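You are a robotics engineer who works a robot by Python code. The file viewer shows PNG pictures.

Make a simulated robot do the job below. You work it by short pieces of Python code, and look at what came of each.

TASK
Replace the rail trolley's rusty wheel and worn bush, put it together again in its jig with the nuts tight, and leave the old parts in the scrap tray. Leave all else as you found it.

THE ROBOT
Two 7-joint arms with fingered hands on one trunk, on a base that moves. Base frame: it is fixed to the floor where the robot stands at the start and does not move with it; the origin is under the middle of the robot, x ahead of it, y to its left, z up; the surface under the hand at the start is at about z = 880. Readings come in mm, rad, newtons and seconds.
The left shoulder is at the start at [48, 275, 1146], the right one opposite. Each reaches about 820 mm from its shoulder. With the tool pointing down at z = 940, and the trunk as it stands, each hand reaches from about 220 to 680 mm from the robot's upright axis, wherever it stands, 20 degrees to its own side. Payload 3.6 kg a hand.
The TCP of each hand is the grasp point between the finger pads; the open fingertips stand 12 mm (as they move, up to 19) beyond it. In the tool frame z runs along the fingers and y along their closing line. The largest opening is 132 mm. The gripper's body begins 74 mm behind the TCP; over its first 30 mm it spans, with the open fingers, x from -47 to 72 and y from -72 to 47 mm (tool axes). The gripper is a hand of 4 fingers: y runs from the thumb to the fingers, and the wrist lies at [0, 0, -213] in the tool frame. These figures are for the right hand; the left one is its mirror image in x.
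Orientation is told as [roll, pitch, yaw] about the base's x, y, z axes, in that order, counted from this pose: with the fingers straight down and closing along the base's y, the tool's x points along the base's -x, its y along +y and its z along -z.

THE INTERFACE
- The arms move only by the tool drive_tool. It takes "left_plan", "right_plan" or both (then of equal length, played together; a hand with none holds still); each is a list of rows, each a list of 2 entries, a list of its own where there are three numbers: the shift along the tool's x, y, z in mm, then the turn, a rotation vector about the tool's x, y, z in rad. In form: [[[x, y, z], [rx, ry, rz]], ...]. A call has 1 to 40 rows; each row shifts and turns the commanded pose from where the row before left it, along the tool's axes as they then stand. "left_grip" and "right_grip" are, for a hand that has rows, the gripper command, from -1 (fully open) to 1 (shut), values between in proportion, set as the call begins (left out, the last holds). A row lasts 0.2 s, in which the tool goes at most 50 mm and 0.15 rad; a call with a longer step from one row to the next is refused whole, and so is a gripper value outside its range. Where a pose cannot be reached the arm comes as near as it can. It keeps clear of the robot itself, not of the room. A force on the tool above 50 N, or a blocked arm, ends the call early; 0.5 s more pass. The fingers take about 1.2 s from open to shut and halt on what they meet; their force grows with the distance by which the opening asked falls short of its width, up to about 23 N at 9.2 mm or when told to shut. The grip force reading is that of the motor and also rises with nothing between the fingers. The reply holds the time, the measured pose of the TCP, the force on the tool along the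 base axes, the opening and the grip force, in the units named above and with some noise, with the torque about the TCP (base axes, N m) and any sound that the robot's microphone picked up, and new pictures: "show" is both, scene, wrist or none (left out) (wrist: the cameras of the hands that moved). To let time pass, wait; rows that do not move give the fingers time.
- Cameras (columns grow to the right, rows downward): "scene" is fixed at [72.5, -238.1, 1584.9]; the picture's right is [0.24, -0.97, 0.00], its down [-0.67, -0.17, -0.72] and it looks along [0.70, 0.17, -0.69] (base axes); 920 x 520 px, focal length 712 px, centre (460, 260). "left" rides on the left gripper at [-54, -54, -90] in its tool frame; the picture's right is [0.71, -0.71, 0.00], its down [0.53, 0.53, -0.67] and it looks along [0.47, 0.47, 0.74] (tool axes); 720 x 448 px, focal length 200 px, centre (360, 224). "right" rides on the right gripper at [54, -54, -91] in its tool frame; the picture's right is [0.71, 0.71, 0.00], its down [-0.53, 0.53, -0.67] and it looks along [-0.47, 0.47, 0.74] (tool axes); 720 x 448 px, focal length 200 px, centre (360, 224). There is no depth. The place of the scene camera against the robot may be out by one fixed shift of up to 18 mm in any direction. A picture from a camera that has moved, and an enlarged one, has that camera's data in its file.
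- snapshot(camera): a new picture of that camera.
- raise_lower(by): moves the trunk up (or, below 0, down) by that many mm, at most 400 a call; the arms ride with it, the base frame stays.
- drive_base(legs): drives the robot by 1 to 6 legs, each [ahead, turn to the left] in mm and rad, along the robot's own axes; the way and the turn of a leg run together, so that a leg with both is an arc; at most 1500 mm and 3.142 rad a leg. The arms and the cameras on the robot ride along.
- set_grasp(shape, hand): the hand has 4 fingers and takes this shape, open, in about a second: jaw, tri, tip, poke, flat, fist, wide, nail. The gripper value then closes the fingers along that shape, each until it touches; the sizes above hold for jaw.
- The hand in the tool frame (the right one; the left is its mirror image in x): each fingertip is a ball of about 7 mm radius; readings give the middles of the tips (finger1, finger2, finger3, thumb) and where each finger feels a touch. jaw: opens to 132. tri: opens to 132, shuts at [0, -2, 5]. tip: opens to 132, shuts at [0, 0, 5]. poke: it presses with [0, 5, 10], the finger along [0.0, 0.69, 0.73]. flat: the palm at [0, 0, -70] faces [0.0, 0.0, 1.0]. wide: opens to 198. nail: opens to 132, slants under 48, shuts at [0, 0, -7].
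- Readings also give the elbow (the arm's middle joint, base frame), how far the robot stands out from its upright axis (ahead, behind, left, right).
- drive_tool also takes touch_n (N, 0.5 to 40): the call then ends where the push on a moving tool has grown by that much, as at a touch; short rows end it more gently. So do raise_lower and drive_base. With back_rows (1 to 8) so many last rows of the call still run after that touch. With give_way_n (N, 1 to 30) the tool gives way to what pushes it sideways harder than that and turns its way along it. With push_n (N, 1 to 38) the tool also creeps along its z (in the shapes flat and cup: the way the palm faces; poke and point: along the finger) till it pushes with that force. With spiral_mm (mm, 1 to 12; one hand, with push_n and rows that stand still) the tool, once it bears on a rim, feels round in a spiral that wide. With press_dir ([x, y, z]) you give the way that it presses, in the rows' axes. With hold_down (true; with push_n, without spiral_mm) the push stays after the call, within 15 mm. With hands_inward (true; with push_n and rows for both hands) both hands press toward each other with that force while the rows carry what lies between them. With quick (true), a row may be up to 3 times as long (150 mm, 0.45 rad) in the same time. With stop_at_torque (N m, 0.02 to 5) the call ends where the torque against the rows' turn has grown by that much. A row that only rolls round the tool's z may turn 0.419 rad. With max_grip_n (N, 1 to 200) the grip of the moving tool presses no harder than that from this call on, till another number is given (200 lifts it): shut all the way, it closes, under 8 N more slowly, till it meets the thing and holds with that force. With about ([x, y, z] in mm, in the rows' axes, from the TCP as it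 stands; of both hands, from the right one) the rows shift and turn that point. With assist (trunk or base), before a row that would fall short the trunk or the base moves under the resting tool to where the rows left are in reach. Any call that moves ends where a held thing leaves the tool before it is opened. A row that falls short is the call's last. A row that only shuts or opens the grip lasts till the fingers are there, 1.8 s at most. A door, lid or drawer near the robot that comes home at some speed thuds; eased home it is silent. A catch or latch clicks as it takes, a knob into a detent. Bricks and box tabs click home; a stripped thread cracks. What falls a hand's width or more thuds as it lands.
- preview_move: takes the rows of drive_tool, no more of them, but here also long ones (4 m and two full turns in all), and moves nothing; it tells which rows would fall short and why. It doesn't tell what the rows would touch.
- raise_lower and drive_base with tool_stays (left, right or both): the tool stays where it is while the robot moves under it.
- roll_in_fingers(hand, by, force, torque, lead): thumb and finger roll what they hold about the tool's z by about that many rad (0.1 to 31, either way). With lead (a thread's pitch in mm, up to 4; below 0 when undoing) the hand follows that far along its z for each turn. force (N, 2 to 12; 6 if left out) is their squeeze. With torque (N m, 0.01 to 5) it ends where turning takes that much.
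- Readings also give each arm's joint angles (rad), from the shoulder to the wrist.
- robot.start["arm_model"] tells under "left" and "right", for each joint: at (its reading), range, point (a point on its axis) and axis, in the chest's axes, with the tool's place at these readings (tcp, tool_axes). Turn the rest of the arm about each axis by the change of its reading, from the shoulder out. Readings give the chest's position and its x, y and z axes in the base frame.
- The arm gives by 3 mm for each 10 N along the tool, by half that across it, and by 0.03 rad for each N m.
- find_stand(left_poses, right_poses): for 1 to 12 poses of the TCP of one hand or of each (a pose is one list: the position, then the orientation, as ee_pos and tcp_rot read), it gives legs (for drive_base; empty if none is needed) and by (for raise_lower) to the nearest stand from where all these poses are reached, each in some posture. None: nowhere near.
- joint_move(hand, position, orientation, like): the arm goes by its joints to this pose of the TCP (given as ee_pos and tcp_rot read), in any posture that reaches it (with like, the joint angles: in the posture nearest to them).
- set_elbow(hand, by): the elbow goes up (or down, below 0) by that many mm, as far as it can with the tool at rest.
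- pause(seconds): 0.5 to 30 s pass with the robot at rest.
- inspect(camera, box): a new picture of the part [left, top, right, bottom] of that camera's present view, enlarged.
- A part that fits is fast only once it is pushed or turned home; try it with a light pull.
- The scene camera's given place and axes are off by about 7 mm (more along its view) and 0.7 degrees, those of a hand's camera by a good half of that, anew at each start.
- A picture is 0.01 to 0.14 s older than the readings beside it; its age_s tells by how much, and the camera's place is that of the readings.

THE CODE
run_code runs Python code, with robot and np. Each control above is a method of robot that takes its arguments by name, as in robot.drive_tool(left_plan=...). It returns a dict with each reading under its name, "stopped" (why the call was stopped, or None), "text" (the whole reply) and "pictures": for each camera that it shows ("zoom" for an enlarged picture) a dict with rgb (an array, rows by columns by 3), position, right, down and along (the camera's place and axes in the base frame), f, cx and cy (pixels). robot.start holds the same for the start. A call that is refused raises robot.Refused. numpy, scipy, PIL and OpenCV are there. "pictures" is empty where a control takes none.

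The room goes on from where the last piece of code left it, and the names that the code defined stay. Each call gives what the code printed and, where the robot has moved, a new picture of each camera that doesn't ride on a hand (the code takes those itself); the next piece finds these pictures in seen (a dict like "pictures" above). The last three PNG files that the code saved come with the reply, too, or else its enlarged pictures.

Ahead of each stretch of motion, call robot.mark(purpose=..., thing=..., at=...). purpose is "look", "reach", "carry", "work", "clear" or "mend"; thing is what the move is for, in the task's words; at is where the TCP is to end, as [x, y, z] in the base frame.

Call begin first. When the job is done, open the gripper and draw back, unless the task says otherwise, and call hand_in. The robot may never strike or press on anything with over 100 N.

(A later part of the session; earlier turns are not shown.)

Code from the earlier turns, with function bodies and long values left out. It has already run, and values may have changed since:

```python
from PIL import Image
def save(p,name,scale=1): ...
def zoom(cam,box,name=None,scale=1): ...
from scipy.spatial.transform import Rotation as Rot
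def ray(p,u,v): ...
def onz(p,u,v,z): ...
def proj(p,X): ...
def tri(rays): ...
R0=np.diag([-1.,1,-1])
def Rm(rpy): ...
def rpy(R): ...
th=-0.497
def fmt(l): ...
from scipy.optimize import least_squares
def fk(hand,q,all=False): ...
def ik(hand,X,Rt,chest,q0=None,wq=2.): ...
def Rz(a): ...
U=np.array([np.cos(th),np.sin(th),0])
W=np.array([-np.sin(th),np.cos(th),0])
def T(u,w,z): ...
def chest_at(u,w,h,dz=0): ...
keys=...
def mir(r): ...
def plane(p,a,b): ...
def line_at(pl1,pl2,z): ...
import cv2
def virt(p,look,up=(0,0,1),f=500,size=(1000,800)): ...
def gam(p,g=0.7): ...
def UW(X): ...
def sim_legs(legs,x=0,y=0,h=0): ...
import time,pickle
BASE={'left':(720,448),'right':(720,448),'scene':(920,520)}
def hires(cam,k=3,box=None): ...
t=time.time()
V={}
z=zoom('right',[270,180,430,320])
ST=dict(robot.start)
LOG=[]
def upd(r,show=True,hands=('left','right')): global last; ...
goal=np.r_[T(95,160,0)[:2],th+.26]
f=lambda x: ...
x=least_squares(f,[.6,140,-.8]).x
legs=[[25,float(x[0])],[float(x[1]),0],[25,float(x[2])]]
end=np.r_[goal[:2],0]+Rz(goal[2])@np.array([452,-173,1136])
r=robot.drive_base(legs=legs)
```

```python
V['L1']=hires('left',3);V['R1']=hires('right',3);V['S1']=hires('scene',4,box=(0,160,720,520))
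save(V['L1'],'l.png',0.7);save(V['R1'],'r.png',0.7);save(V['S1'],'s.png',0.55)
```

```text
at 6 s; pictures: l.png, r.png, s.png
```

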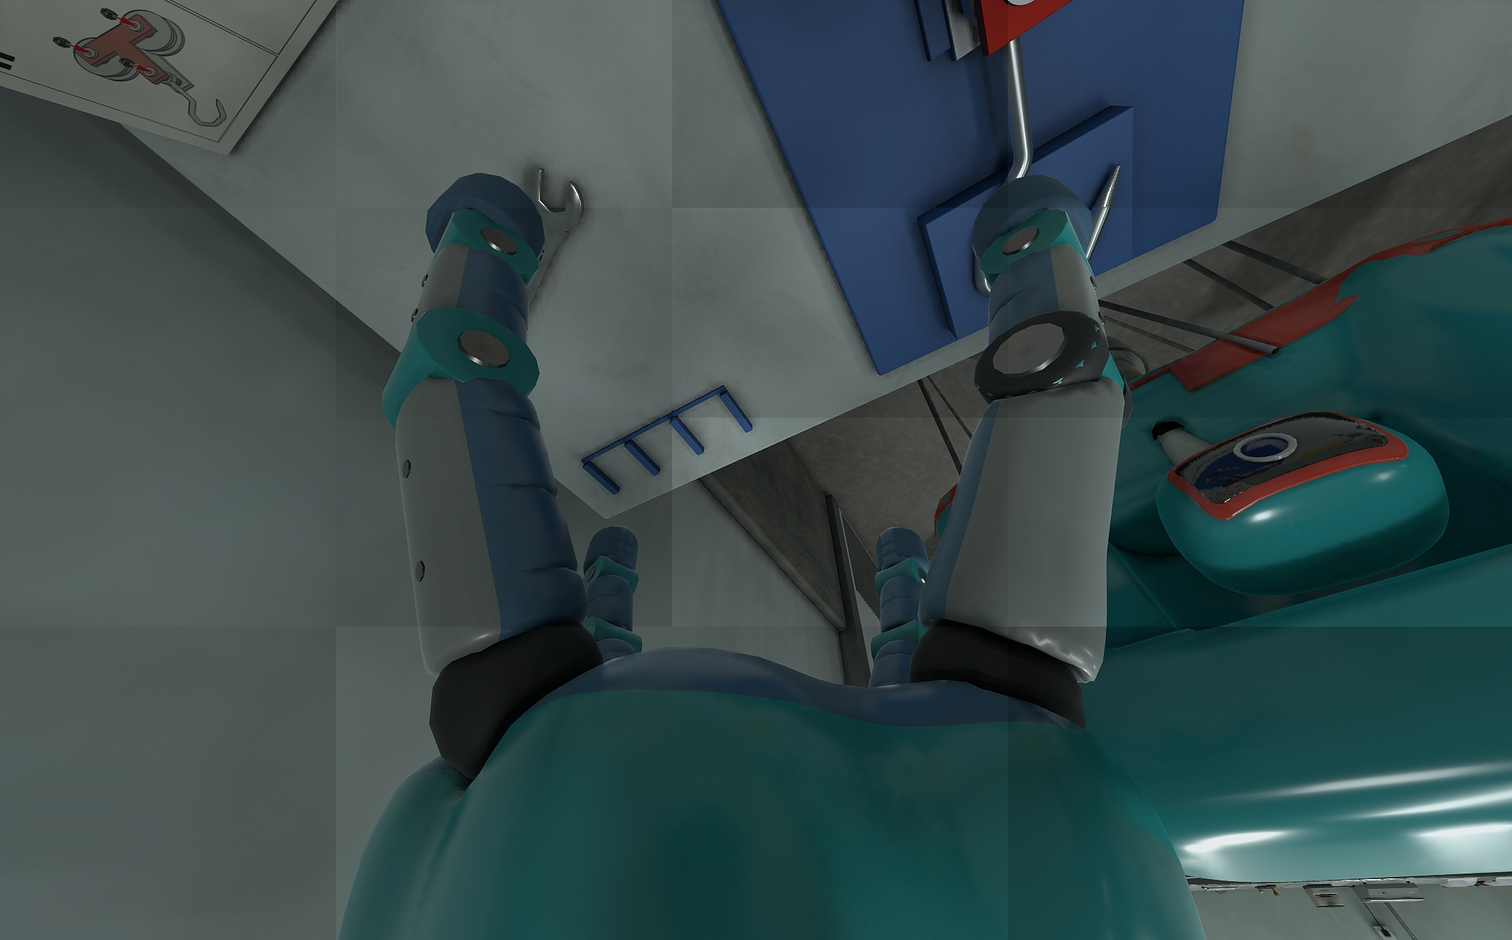

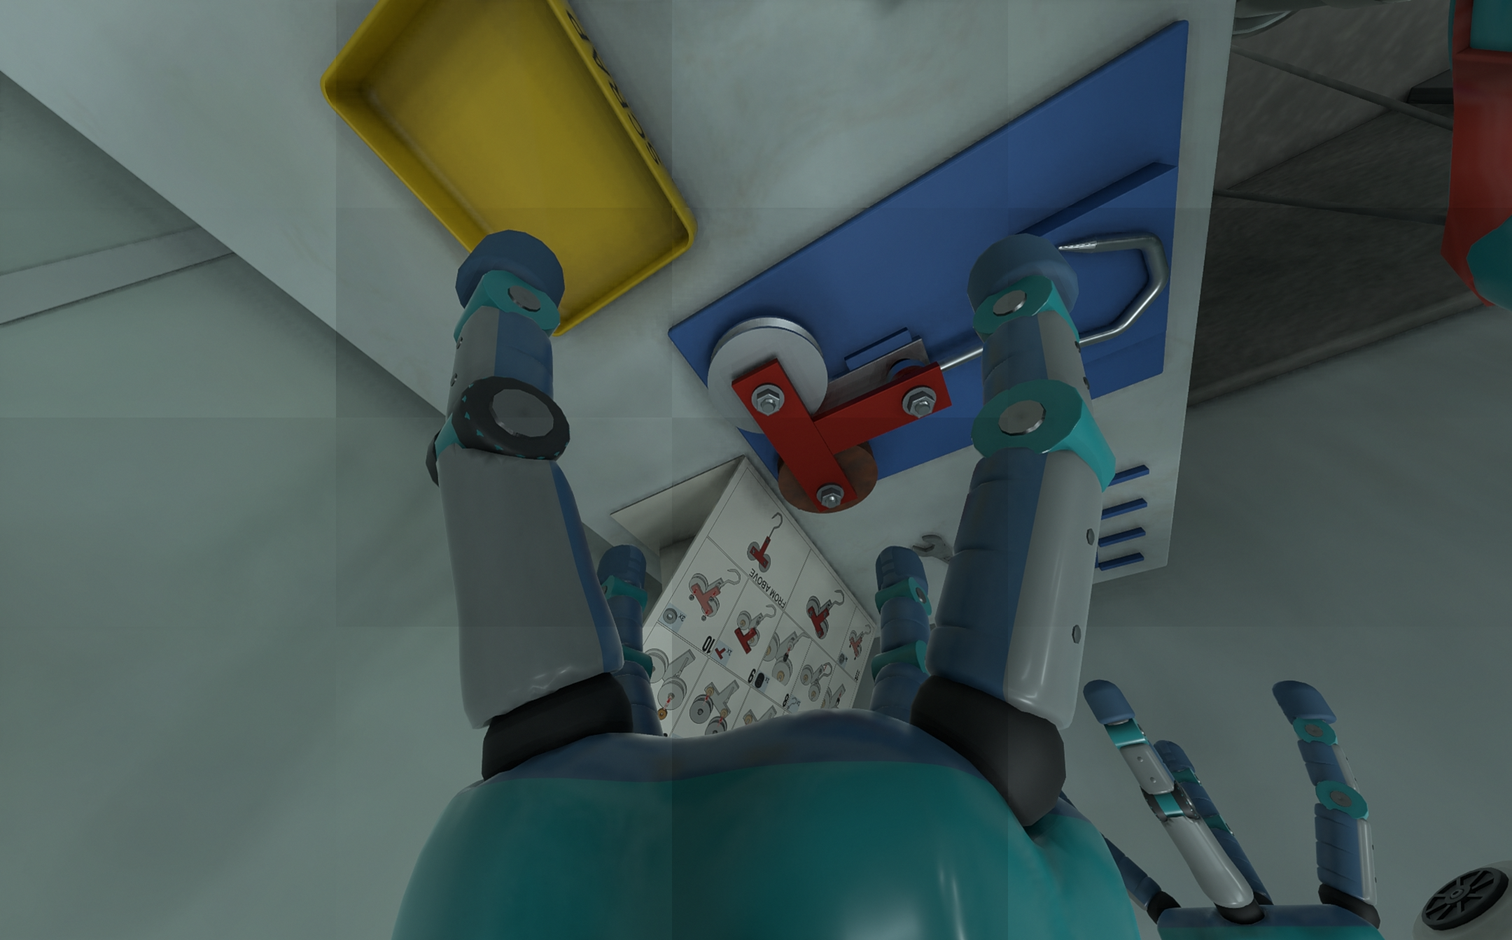

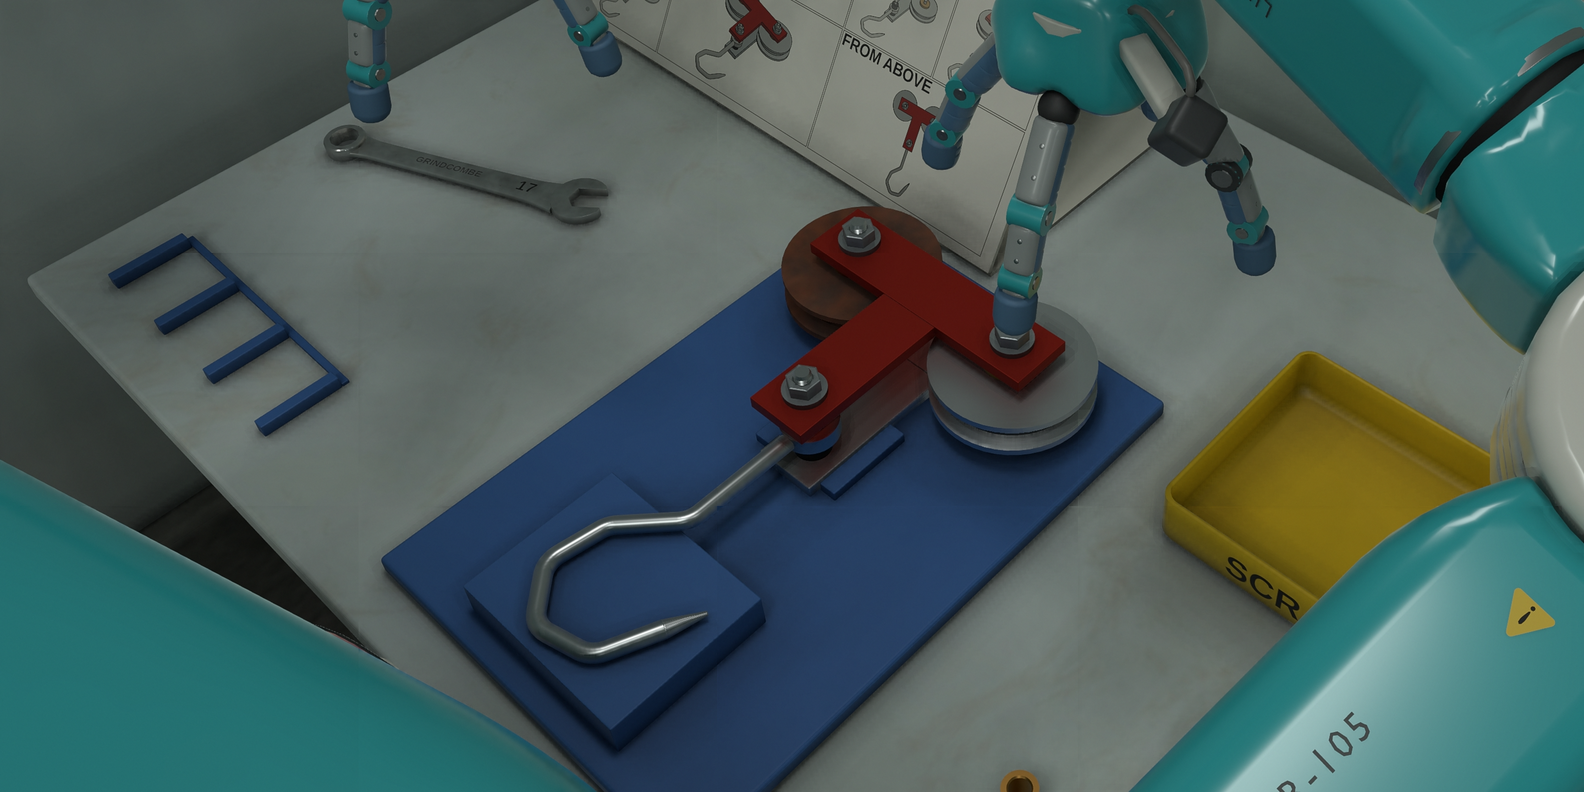

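```python
from PIL import ImageDraw
OBS={}
def add(v,s,**pts):
    for k,uv in pts.items(): OBS[(v,k)]=np.array(uv,float)/s
add('S1',.55,jigNL=(382,559),jigFR=(1163,403),bNL=(465,587),bFL=(610,474),bFR=(763,601),bNR=(613,728),tip=(709,613),pNL=(751,399),pNR=(802,436),pRn=(1020,383),pRf=(1065,345),pLn=(811,243),pLf=(861,209),iL=(884,294),iR=(935,328),rackA=(349,381),rackC=(192,236),tab=(28,279))
add('R1',.7,jigNR=(1187,20),jigFR=(668,331),jigNL=(1162,373),bNR=(1175,166),tip=(1058,247),pNR=(938,365),pNL=(951,403),pRn=(776,360),pRf=(732,381),pLn=(857,493),pLf=(820,511),iR=(813,422),iL=(833,453),tab=(1167,566))
add('R0',.7,jigFR=(588,404),bFR=(863,409),bNR=(977,387),bFL=(878,500),tip=(895,420),pNR=(801,484),pNL=(809,512),pRn=(674,457),pRf=(634,466),pLn=(734,564),iR=(700,507),iL=(716,531))
add('L1',.7,jigNL=(880,374),jigNR=(1216,219),bFL=(924,219),bFR=(1133,108),bNL=(957,338),tip=(1118,164),pNL=(989,54),tab=(606,517),rackA=(724,387),rackC=(582,461))
add('L0',2/3,jigNL=(645,234),jigNR=(990,117),bNL=(717,192),bNR=(897,131),tab=(330,374),rackC=(274,277))
def sheet(items,name,half=20,zoomf=5,cols=7,g=.65):
    n=len(items);rows=(n+cols-1)//cols;c=2*half*zoomf
    im=Image.new('RGB',(cols*c,rows*c));dr=ImageDraw.Draw(im)
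    for i,(lab,p,uv) in enumerate(items):
        A=np.array([[zoomf,0,c/2-zoomf*uv[0]+.5*zoomf-.5],[0,zoomf,c/2-zoomf*uv[1]+.5*zoomf-.5]])
        cr=cv2.warpAffine(np.asarray(p['rgb']).astype(np.uint8),A,(c,c),flags=cv2.INTER_CUBIC)
        cr=(255*(cr/255.)**g).astype(np.uint8)
        x0,y0=(i%cols)*c,(i//cols)*c; im.paste(Image.fromarray(cr),(x0,y0))
        for dx,dy in((1,0),(-1,0),(0,1),(0,-1)): dr.line([x0+c/2+dx*5,y0+c/2+dy*5,x0+c/2+dx*25,y0+c/2+dy*25],fill=(0,255,0))
        dr.text((x0+3,y0+3),lab,fill=(255,255,0)); dr.rectangle([x0,y0,x0+c,y0+c],outline=(0,0,0))
    im.save(name)
ks=list(OBS)
sheet([(f'{v} {k}',V[v],OBS[v,k]) for v,k in ks[:32]],'a.png',half=16,zoomf=6,cols=8)
sheet([(f'{v} {k}',V[v],OBS[v,k]) for v,k in ks[32:]],'b.png',half=16,zoomf=6,cols=8)
```

```text
at 6 s; pictures: a.png, b.png
```

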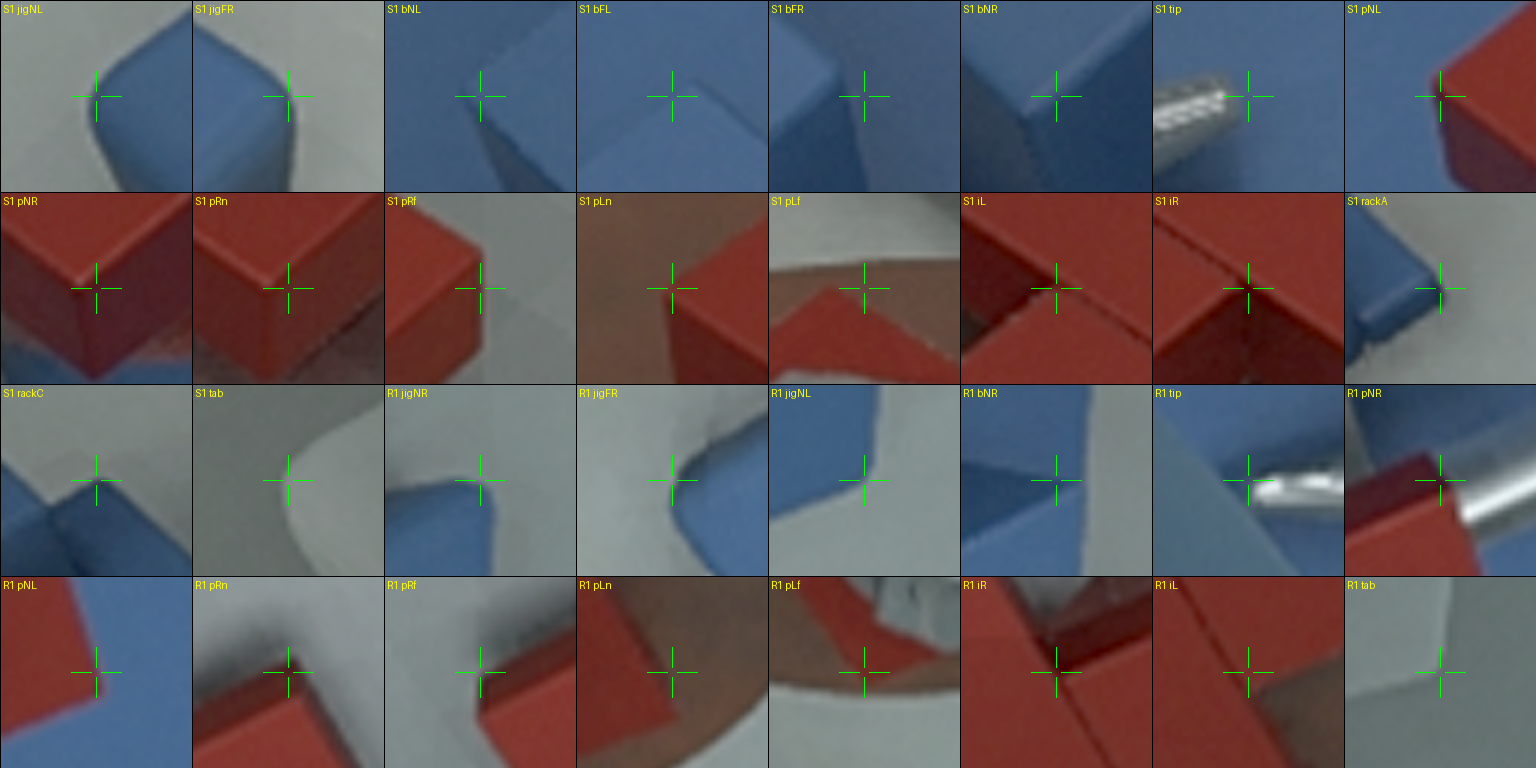

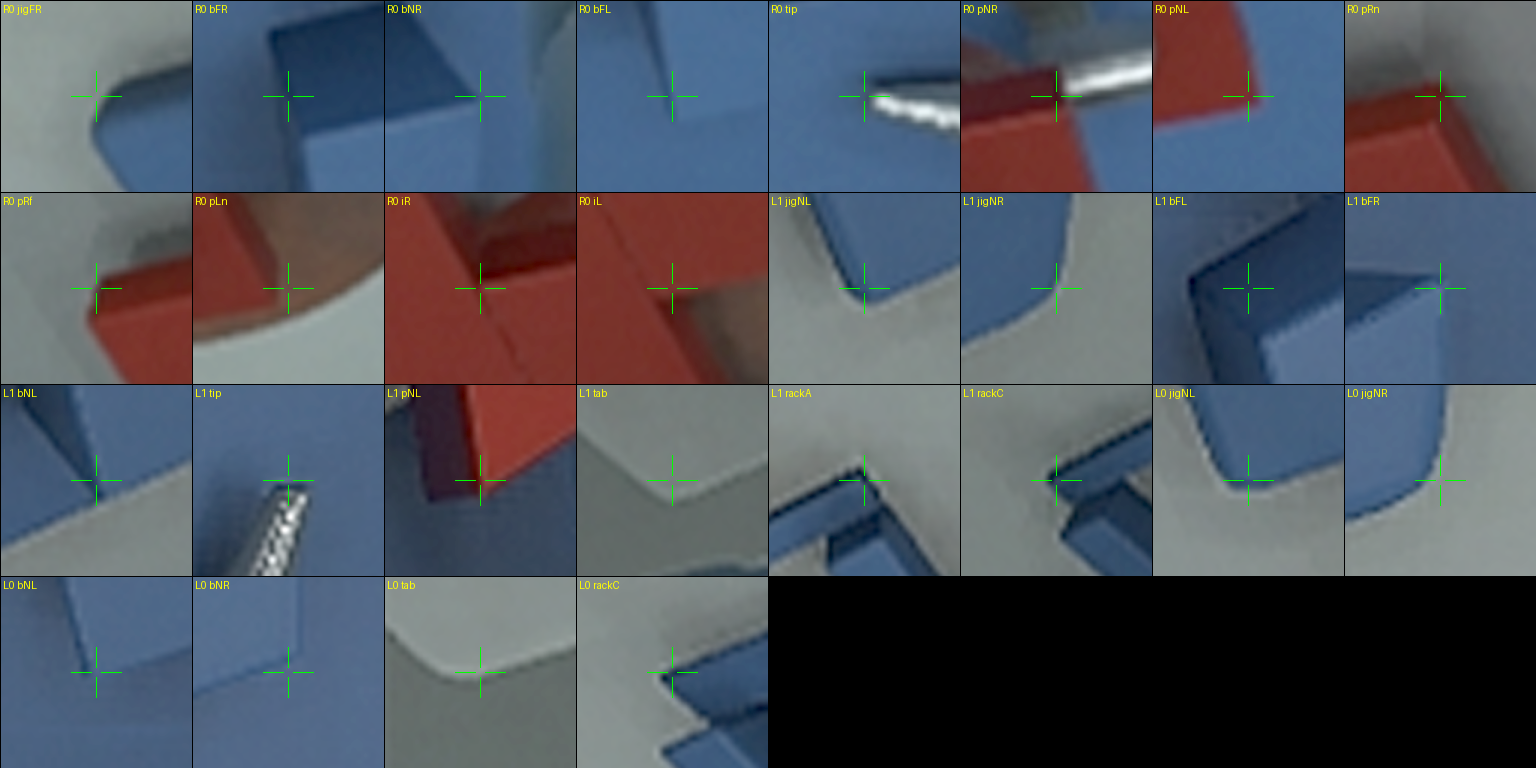

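```python
def refine(keys_,picks,half=16,zoomf=6,cols=8):
    c=2*half*zoomf
    for i,(k,pk) in enumerate(zip(keys_,picks)):
        if pk is None: OBS.pop(k,None); continue
        ctr=np.array([(i%cols)*c+c/2,(i//cols)*c+c/2]); d=np.array(pk)-ctr
        assert np.abs(d).max()<=c/2,(k,pk)
        OBS[k]=OBS[k]+d/zoomf
refine(ks[:32],[(88,92),(297,98),(463,96),(688,76),(840,68),(1027,116),(1230,100),(1430,84),(80,284),(270,283),(485,253),(661,295),(830,284),(1056,286),(1248,286),(1437,275),(100,478),(275,465),(497,483),(668,503),(872,483),(1084,481),(1252,492),(1450,490),(105,695),(297,698),(477,717),(681,717),(866,683),(1060,670),(1255,688),(1443,677)])
refine(ks[32:],[(88,125),(303,137),(480,100),(674,122),(870,100),(1068,106),(1263,104),(1437,122),(86,319),(277,303),(477,283),(660,303),(862,308),(1058,300),(1260,340),(1443,275),(98,497),(297,490),(480,494),(672,507),(862,477),(1053,485),(1228,497),(1436,490),(88,679),(297,653),(455,690),(659,679)])
CAL={'left':np.zeros(6),'right':np.zeros(6),'scene':np.zeros(6)}
def axes(p):
    A=np.array([p['right'],p['down'],p['along']],float).T
    u_,_,v_=np.linalg.svd(A); return u_@v_
def cal(p,cam=None,c=None,dv=None):
    cam=cam or p['cam']; c=CAL[cam] if c is None else c
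    if dv is not None: c=c+dv
    A=axes(p); q=dict(p); q['position']=np.array(p['position'],float)+A@c[:3]
    B=A@Rot.from_rotvec(c[3:]).as_matrix(); q['right'],q['down'],q['along']=B.T; q['cam']=cam
    return q
PT={}; PRI={}; DV={}
GROUPS=[['pNL','pNR','pRn','pRf','pLn','pLf','iL','iR'],['bNL','bNR','bFL','bFR'],['jigNL','jigNR','jigFR']]
def bundle(verbose=True):
    names=sorted({k for v,k in OBS}); names=[n for n in names if sum(k==n for v,k in OBS)>=2]
    views=sorted({v for v,k in OBS}); cams=['left','right','scene']
    obs=[(v,k) for v,k in OBS if k in names]
    X0=[PT[n] if n in PT else tri([ray(cal(V[v]),*OBS[v,k]) for v,k in obs if k==n])[0] for n in names]
    x0=np.r_[np.concatenate([CAL[c] for c in cams]),np.zeros(6*len(views)),np.ravel(X0)]
    def un(x): return {c:x[6*i:6*i+6] for i,c in enumerate(cams)},{v:x[18+6*i:24+6*i] for i,v in enumerate(views)},dict(zip(names,x[18+6*len(views):].reshape(-1,3)))
    def f(x):
        C,D,X=un(x); cv={v:cal(V[v],c=C[V[v]['cam']],dv=D[v]) for v in views}; res=[]
        for v,k in obs: res.append((proj(cv[v],X[k])-OBS[v,k])/(1.5 if k.startswith(('jig','tab','tip','rack')) else .8))
        for c in cams: res.append(C[c]/([12]*3+[.009]*3 if c=='scene' else [2.5]*3+[.005]*3))
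        for v in views: res.append(D[v]/([.01]*3+[1e-5]*3 if V[v]['cam']=='scene' else [.25]*3+[.0012]*3))
        for g in GROUPS:
            z=np.array([X[k][2] for k in g if k in X]); res.append((z-z.mean())/.15)
        for k,(m,s) in PRI.items():
            if k in X: res.append((X[k]-m)/s)
        return np.concatenate(res)
    s=least_squares(f,x0,x_scale='jac',loss='soft_l1',f_scale=2)
    C,D,X=un(s.x); CAL.update(C); PT.update(X); DV.update(D)
    sd=np.sqrt(np.diag(np.linalg.inv(s.jac.T@s.jac))); Cs,_,Xs=un(sd)
    rr=s.fun[:2*len(obs)].reshape(-1,2)
    if verbose:
        print('rms',np.sqrt((rr**2).mean()),'worst',[(obs[i],rr[i]) for i in np.argsort(-np.abs(rr).max(1))[:4]])
        for c in cams: print(c,C[c][:3],np.degrees(C[c][3:]),'sd',Cs[c][:3],np.degrees(Cs[c][3:]))
        for n in names: print(n,X[n],UW(X[n]),'sd',Xs[n])
bundle()
```

```text
rms 0.3774580023279423 worst [(('R0', 'iL'), array([-0.53, -1.58])), (('R1', 'iL'), array([-1.  ,  0.31])), (('R0', 'pNR'), array([-0.97,  0.3 ])), (('R0', 'pRn'), array([-0.94,  0.41]))]
left [-2.96  1.    1.61] [-0.19 -0.12 -0.07] sd [2.41 2.16 2.2 ] [0.19 0.16 0.15]
right [-3.92 -3.71 -3.54] [ 0.01 -0.03 -0.14] sd [1.81 2.1  2.04] [0.14 0.16 0.17]
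scene [  9.72 -10.8   -1.53] [0.01 0.12 0.99] sd [3.32 3.24 3.36] [0.18 0.2  0.17]
bFL [534.32  90.41 909.79] [426.57 334.23 909.79] sd [2.11 2.66 2.67]
bFR [477.34 -15.49 909.76] [426.98 213.98 909.76] sd [1.95 2.3  2.67]
bNL [450.44 134.97 909.72] [331.59 333.41 909.72] sd [2.2  2.87 2.67]
bNR [393.57  29.46 909.85] [331.91 213.54 909.85] sd [2.08 2.49 2.67]
iL [665.79 -26.49 941.58] [597.87 294.16 941.58] sd [2.08 2.25 2.59]
iR [646.78 -62.2  941.55] [598.19 253.7  941.55] sd [1.99 2.13 2.59]
jigFR [ 665.59 -192.13  887.81] [676.67 148.46 887.81] sd [2.21 1.87 2.81]
jigNL [468.6  198.72 887.8 ] [317.16 398.1  887.8 ] sd [2.33 3.19 2.8 ]
jigNR [349.95 -20.55 887.82] [317.41 148.79 887.82] sd [2.14 2.41 2.81]
pLf [730.83   9.07 941.54] [638.09 356.42 941.54] sd [2.3  2.41 2.59]
pLn [695.78  27.86 941.53] [598.32 356.23 941.53] sd [2.22 2.46 2.59]
pNL [576.05  21.94 941.53] [495.9  293.94 941.53] sd [1.99 2.37 2.58]
pNR [557.4  -13.01 941.53] [496.17 254.33 941.53] sd [1.94 2.27 2.59]
pRf [ 652.6  -135.78  941.54] [638.39 191.8  941.54] sd [1.94 1.93 2.59]
pRn [ 618.02 -116.82  941.53] [598.95 191.98 941.53] sd [1.89 1.97 2.59]
rackA [583.49 287.34 879.78] [375.89 530.78 879.78] sd [2.63 3.66 3.06]
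rackC [672.4  452.49 880.55] [375.3  718.34 880.55] sd [3.22 4.8  3.39]
tab [617.59 537.71 877.06] [286.49 767.12 877.06] sd [3.21 5.2  3.25]
tip [460.1    5.65 915.53] [401.74 224.34 915.53] sd [2.   2.38 2.7 ]
at 6 s; pictures: none, as the robot has not moved
```

```python
def ortho(p,c,z,half=25,res=10,hw=None,g=.7,grid=5):
    # top view in bench axes: up = +u, left = +w ; c=(u,w)
    p=cal(p) if 'raw' not in p else p
    hw=hw or half
    xs,ys=np.meshgrid((np.arange(int(2*hw*res))+.5)/res-hw,(np.arange(int(2*half*res))+.5)/res-half)
    X=U*(c[0]-ys)[...,None]+W*(c[1]-xs)[...,None]+np.array([0,0,z])-p['position']
    a=X@p['along']; mx=p['cx']+p['f']*(X@p['right'])/a-.5; my=p['cy']+p['f']*(X@p['down'])/a-.5
    mx[a<=0]=-9
    im=cv2.remap(np.asarray(p['rgb']).astype(np.uint8),mx.astype(np.float32),my.astype(np.float32),cv2.INTER_CUBIC)
    im=Image.fromarray((255*(im/255.)**g).astype(np.uint8)); dr=ImageDraw.Draw(im)
    if grid:
        for a_ in np.arange(-(hw//grid)*grid,hw+.1,grid):
            for b_ in np.arange(-(half//grid)*grid,half+.1,grid):
                x,y=(hw+a_)*res,(half+b_)*res; k=4 if a_==0 and b_==0 else 1
                dr.line([x-k,y,x+k,y],fill=(0,255,0));dr.line([x,y-k,x,y+k],fill=(0,255,0))
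    return im
def tile(ims,name,cols=3):
    w_=max(i.width for i in ims);h_=max(i.height for i in ims);rows=(len(ims)+cols-1)//cols
    o=Image.new('RGB',(cols*w_,rows*h_))
    for i,im in enumerate(ims): o.paste(im,((i%cols)*w_,(i//cols)*h_))
    o.save(name)
studs={'hook':np.array([516,274.]),'rusty':np.array([618.3,326.]),'good':np.array([618.6,222.])}
tile([ortho(V[v],studs[s],954,half=20,res=9) for v in ('S1','R1','R0') for s in studs],'a.png')
z=zoom('scene',[335,305,415,385],'z.png',1.5)
```

```text
at 6 s; pictures: a.png, z.png
```

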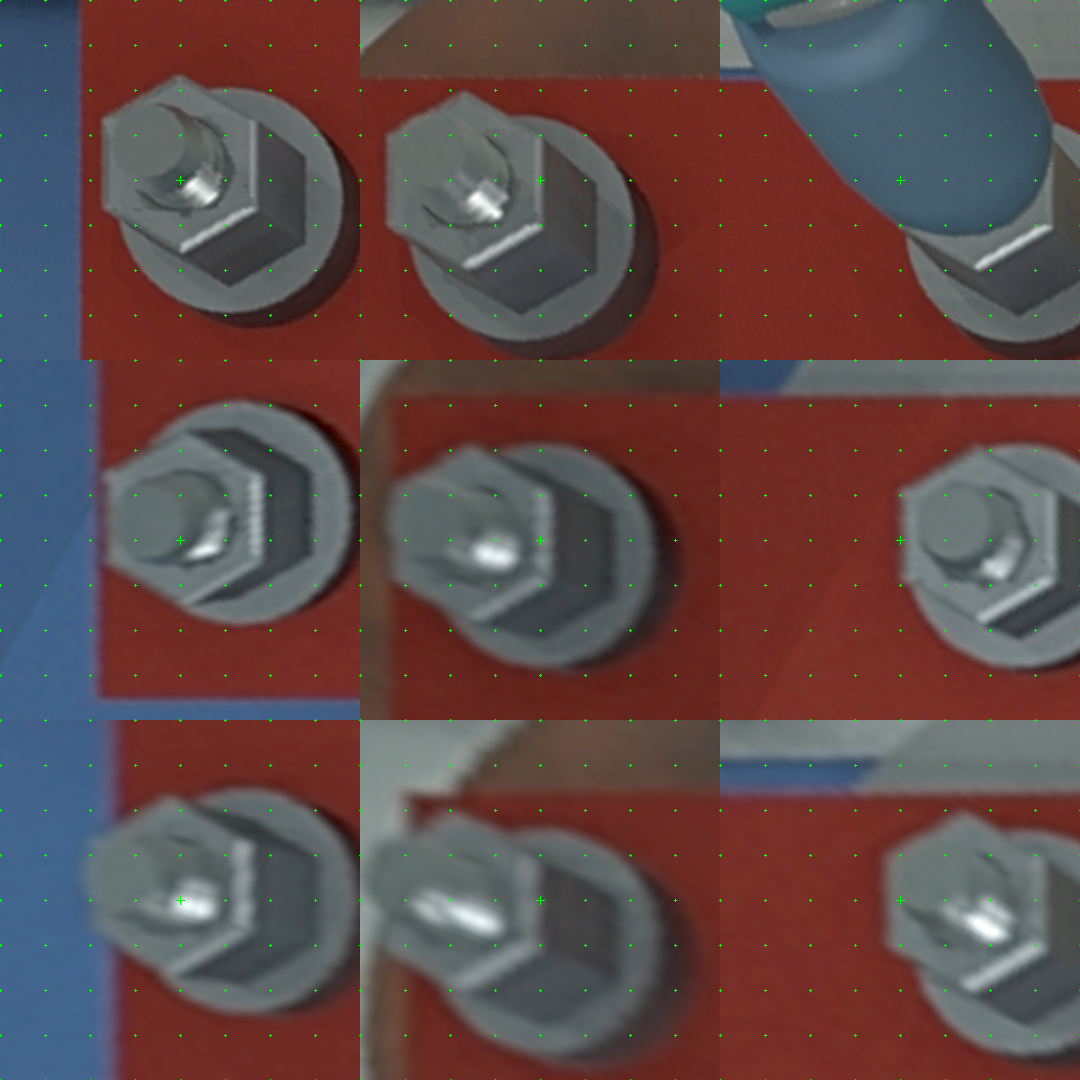

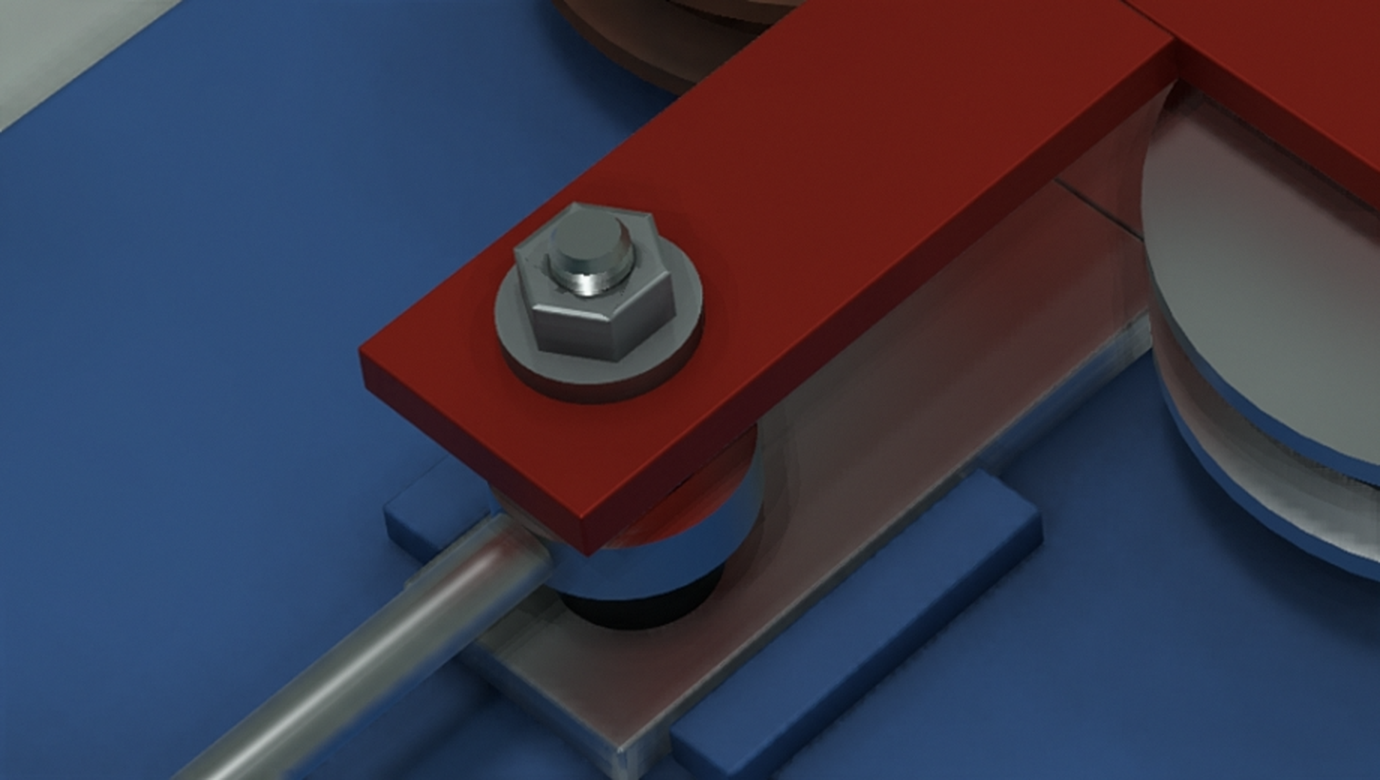

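```python
studs={'hook':np.array([517.8,274.]),'rusty':np.array([618.2,334.]),'good':np.array([618.4,214.])}
zs1=zoom('scene',[135,200,288,286],'z.png',1.6); zs1['cam']='scene'; V['Ssp']=zs1
tile([ortho(V[v],(522,640),884,half=50,hw=125,res=6,grid=10) for v in ('Ssp','L1')],'a.png',cols=1)
tile([ortho(V[v],(522,640),884,half=50,hw=125,res=6,grid=10) for v in ('L0','R0')],'b.png',cols=1)
```

```text
at 6 s; pictures: z.png, a.png, b.png
```

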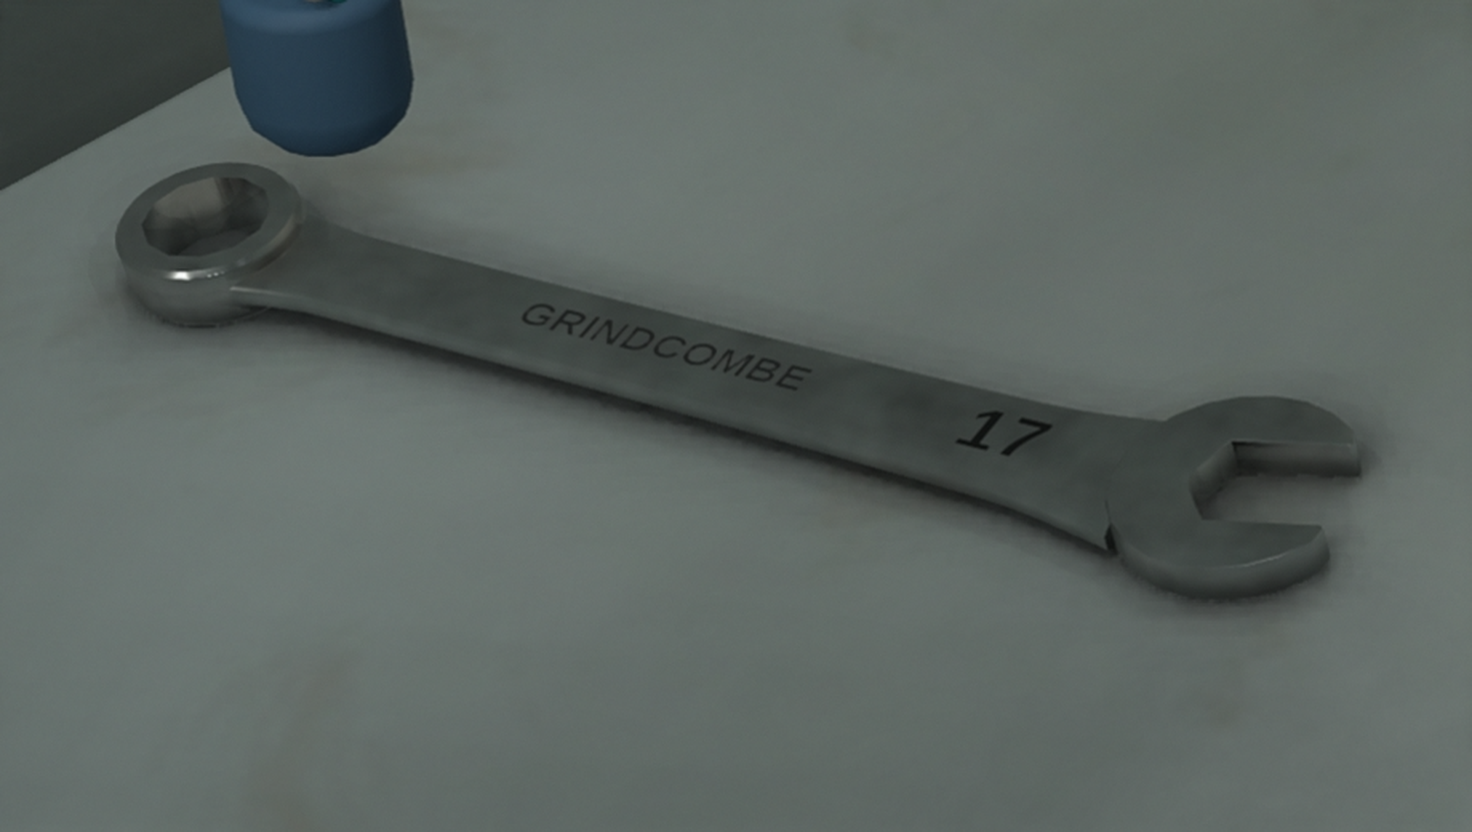

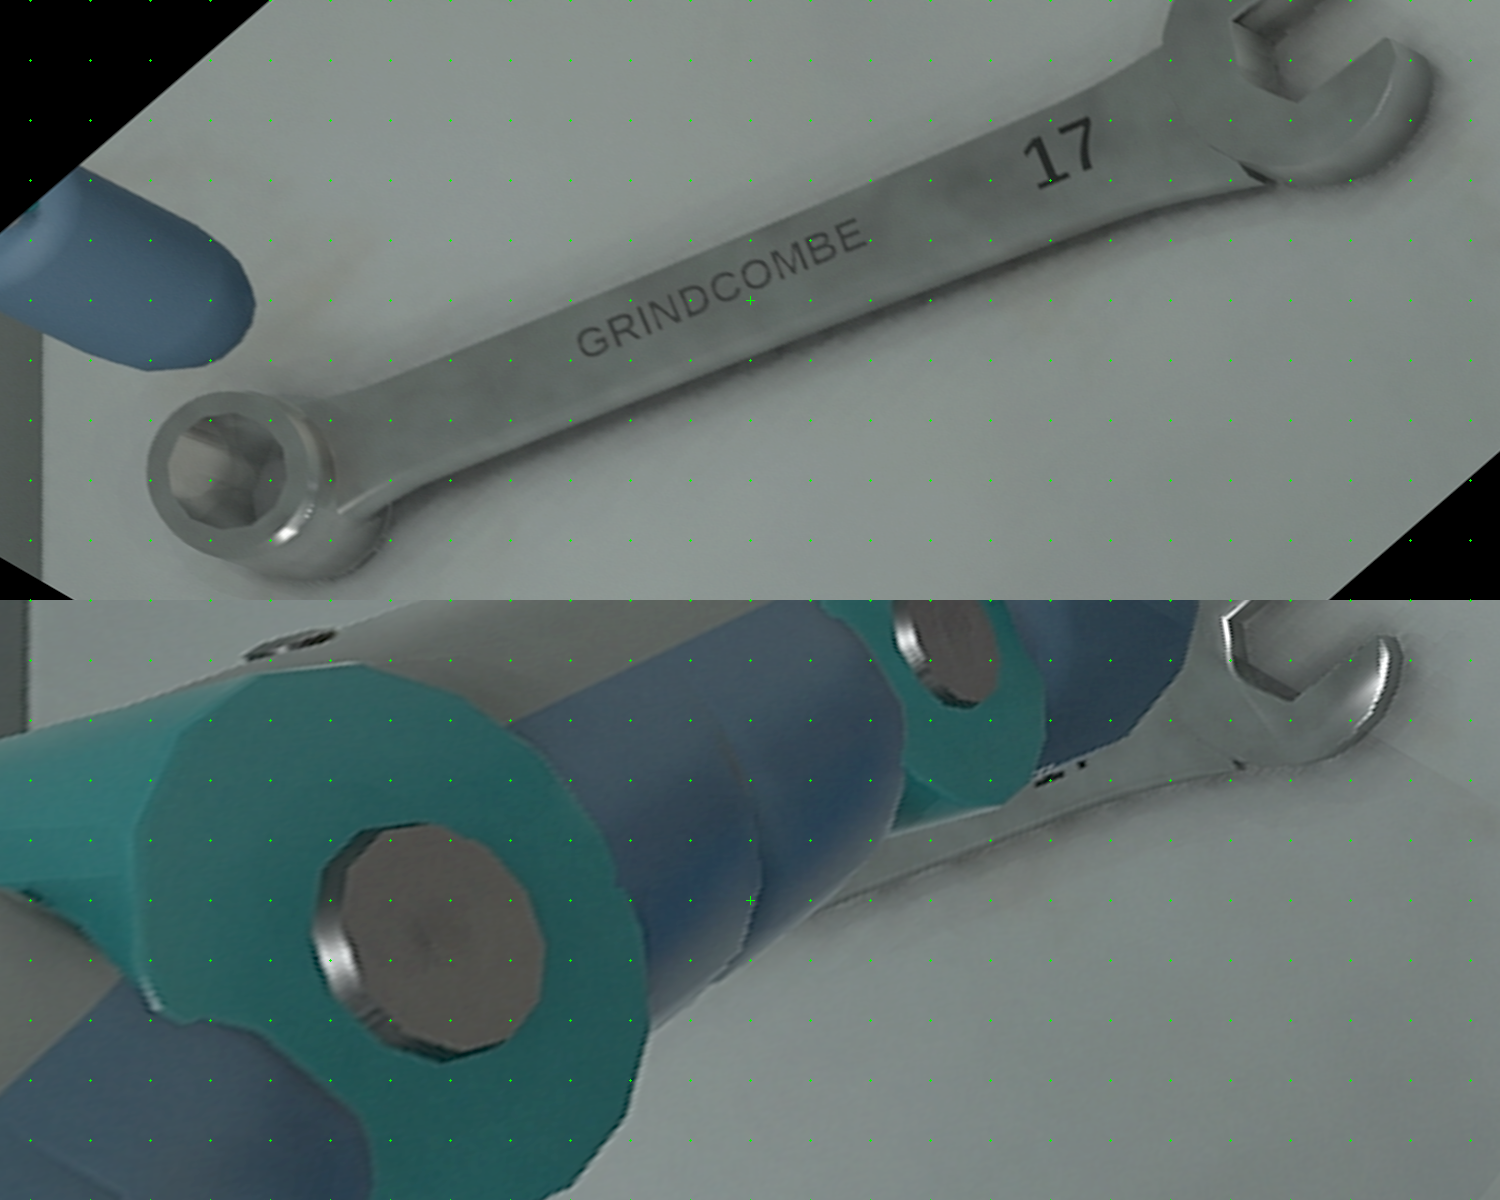

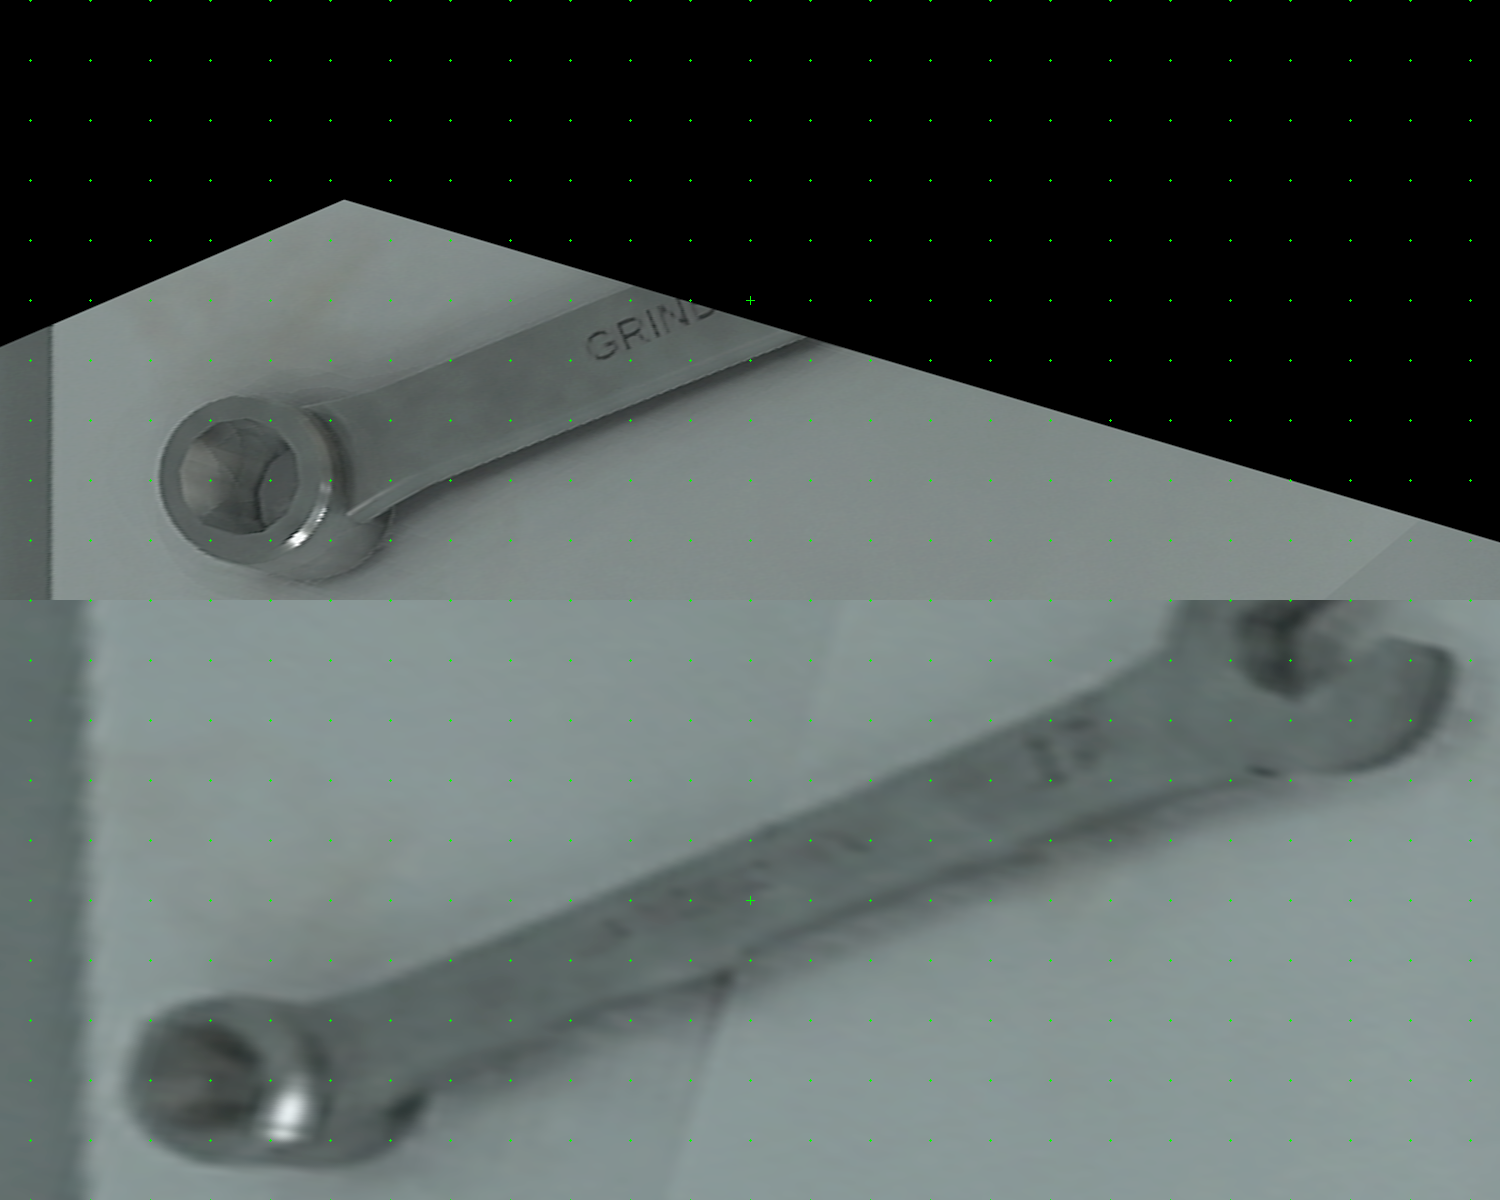

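```python
from scipy.interpolate import PchipInterpolator,CubicSpline
from scipy.spatial.transform import Slerp
def pos(h): return np.array(ST[h+'_ee_pos'],float)
def rot(h): return Rm(ST[h+'_tcp_rot'])
def Ry_(yaw): return Rz(yaw)@R0
def gv(w): return float(np.clip(1-2*w/132,-1,1))
def curve(pts,rad=40):
    # polyline with rounded corners, densely sampled
    pts=[np.array(p,float) for p in pts]; out=[pts[0]]
    for i in range(1,len(pts)-1):
        a,b,c=pts[i-1],pts[i],pts[i+1]; la,lc=np.linalg.norm(a-b),np.linalg.norm(c-b)
        r_=rad[i-1] if np.ndim(rad) else rad
        s=b+(a-b)*min(r_,la*.5)/max(la,1e-9); e=b+(c-b)*min(r_,lc*.5)/max(lc,1e-9)
        out+= [(1-t)**2*s+2*t*(1-t)*b+t*t*e for t in np.linspace(0,1,12)]
    out.append(pts[-1]); return np.array(out)
def ease(t,a=.25):
    t=np.clip(t,0,1); v=1/(1-a)
    return np.where(t<a,v*t*t/(2*a),np.where(t>1-a,1-v*(1-t)**2/(2*a),v*(t-a/2)))
def poses(p0,Ra,way,Rb=None,v=36,n=None,rad=40,rspan=(0,1),dyaw=None,wmax=.13):
    c=curve([p0]+list(way),rad); s=np.r_[0,np.cumsum(np.linalg.norm(np.diff(c,axis=0),axis=1))]; Ltot=s[-1]
    Rb=Ra if Rb is None else Rb
    if dyaw is None: dyaw=0.
    rest=Rot.from_matrix((Rz(dyaw)@Ra).T@Rb).as_rotvec(); ang=abs(dyaw)+np.linalg.norm(rest)
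    if n is None: n=int(max(2,np.ceil(Ltot/v/.75),np.ceil(ang/wmax/.75/(rspan[1]-rspan[0]))))
    t=np.arange(1,n+1)/n; e=ease(t)*Ltot
    Pp=np.array([np.interp(e,s,c[:,k]) for k in range(3)]).T
    g=ease((t-rspan[0])/(rspan[1]-rspan[0]))
    Rs=[Rz(dyaw*k)@Ra@Rot.from_rotvec(rest*k).as_matrix() for k in g]
    return Pp,Rs
def rows_from(p0,Ra,Pp,Rs):
    out=[]
    for p,R in zip(Pp,Rs):
        out.append([[float(x) for x in Ra.T@(p-p0)],[float(x) for x in Rot.from_matrix(Ra.T@R).as_rotvec()]]); p0,Ra=p,R
    return out
def plan(h,way,Rb=None,**kw):
    p0,Ra=pos(h),rot(h); return rows_from(p0,Ra,*poses(p0,Ra,way,Rb,**kw))
def mark(purpose,thing,at): robot.mark(purpose=purpose,thing=thing,at=[round(float(x),1) for x in at])
def drive(show=True,**kw):
    hands=[h for h in('left','right') if h+'_plan' in kw]
    return upd(robot.drive_tool(**kw),show,hands)
ZERO=[[0.,0.,0.],[0.,0.,0.]]
def chest(): return np.array(ST['chest position']),np.array(ST['chest axes']).T
for t_ in [(476,433,1141),(420,490,1100),(450,500,1050),(470,520,1020),(500,520,1060),(540,520,1080)]:
    for yw in (-.236,):
        q,e,m=ik('left',T(*t_),Ry_(yw),chest(),ST['left_joint angles']); el=chest()[1]@fk('left',q,True)[2][3]+chest()[0]
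        print(t_,round(e),round(m,2),UW(el),q)
pr=plan('right',[T(*studs['hook'],1005)],Ry_(th+np.pi/3)); print(len(pr)); print(robot.preview_move(right_plan=pr)['text'])
```

```text
(476, 433, 1141) 0 0.09 [ 307.3  643.  1248. ] [ 1.78  0.85 -1.02  1.62 -1.23  1.91 -0.31]
(420, 490, 1100) 0 0.16 [ 251.27  707.84 1224.28] [ 1.63  1.1  -0.97  1.94 -1.2   1.85 -0.3 ]
(450, 500, 1050) 0 0.24 [ 259.46  708.55 1199.79] [ 1.55  1.07 -1.04  1.89 -1.33  1.77 -0.38]
(470, 520, 1020) 0 0.29 [ 258.66  712.06 1185.7 ] [ 1.5   1.07 -1.09  1.83 -1.4   1.72 -0.47]
(500, 520, 1060) 0 0.22 [ 277.77  692.23 1204.15] [ 1.59  1.   -1.09  1.65 -1.37  1.79 -0.55]
(540, 520, 1080) 0 0.18 [ 301.57  664.65 1215.42] [ 1.67  0.89 -1.12  1.41 -1.39  1.83 -0.66]
9
every row is in reach
right fingertips at the last pose, as now bent (base frame): [[522.0, -43.0, 1001.0], [546.0, 56.0, 1001.0], [645.0, 33.0, 1002.0], [621.0, -67.0, 1001.0]]
at 6 s; pictures: scene
```

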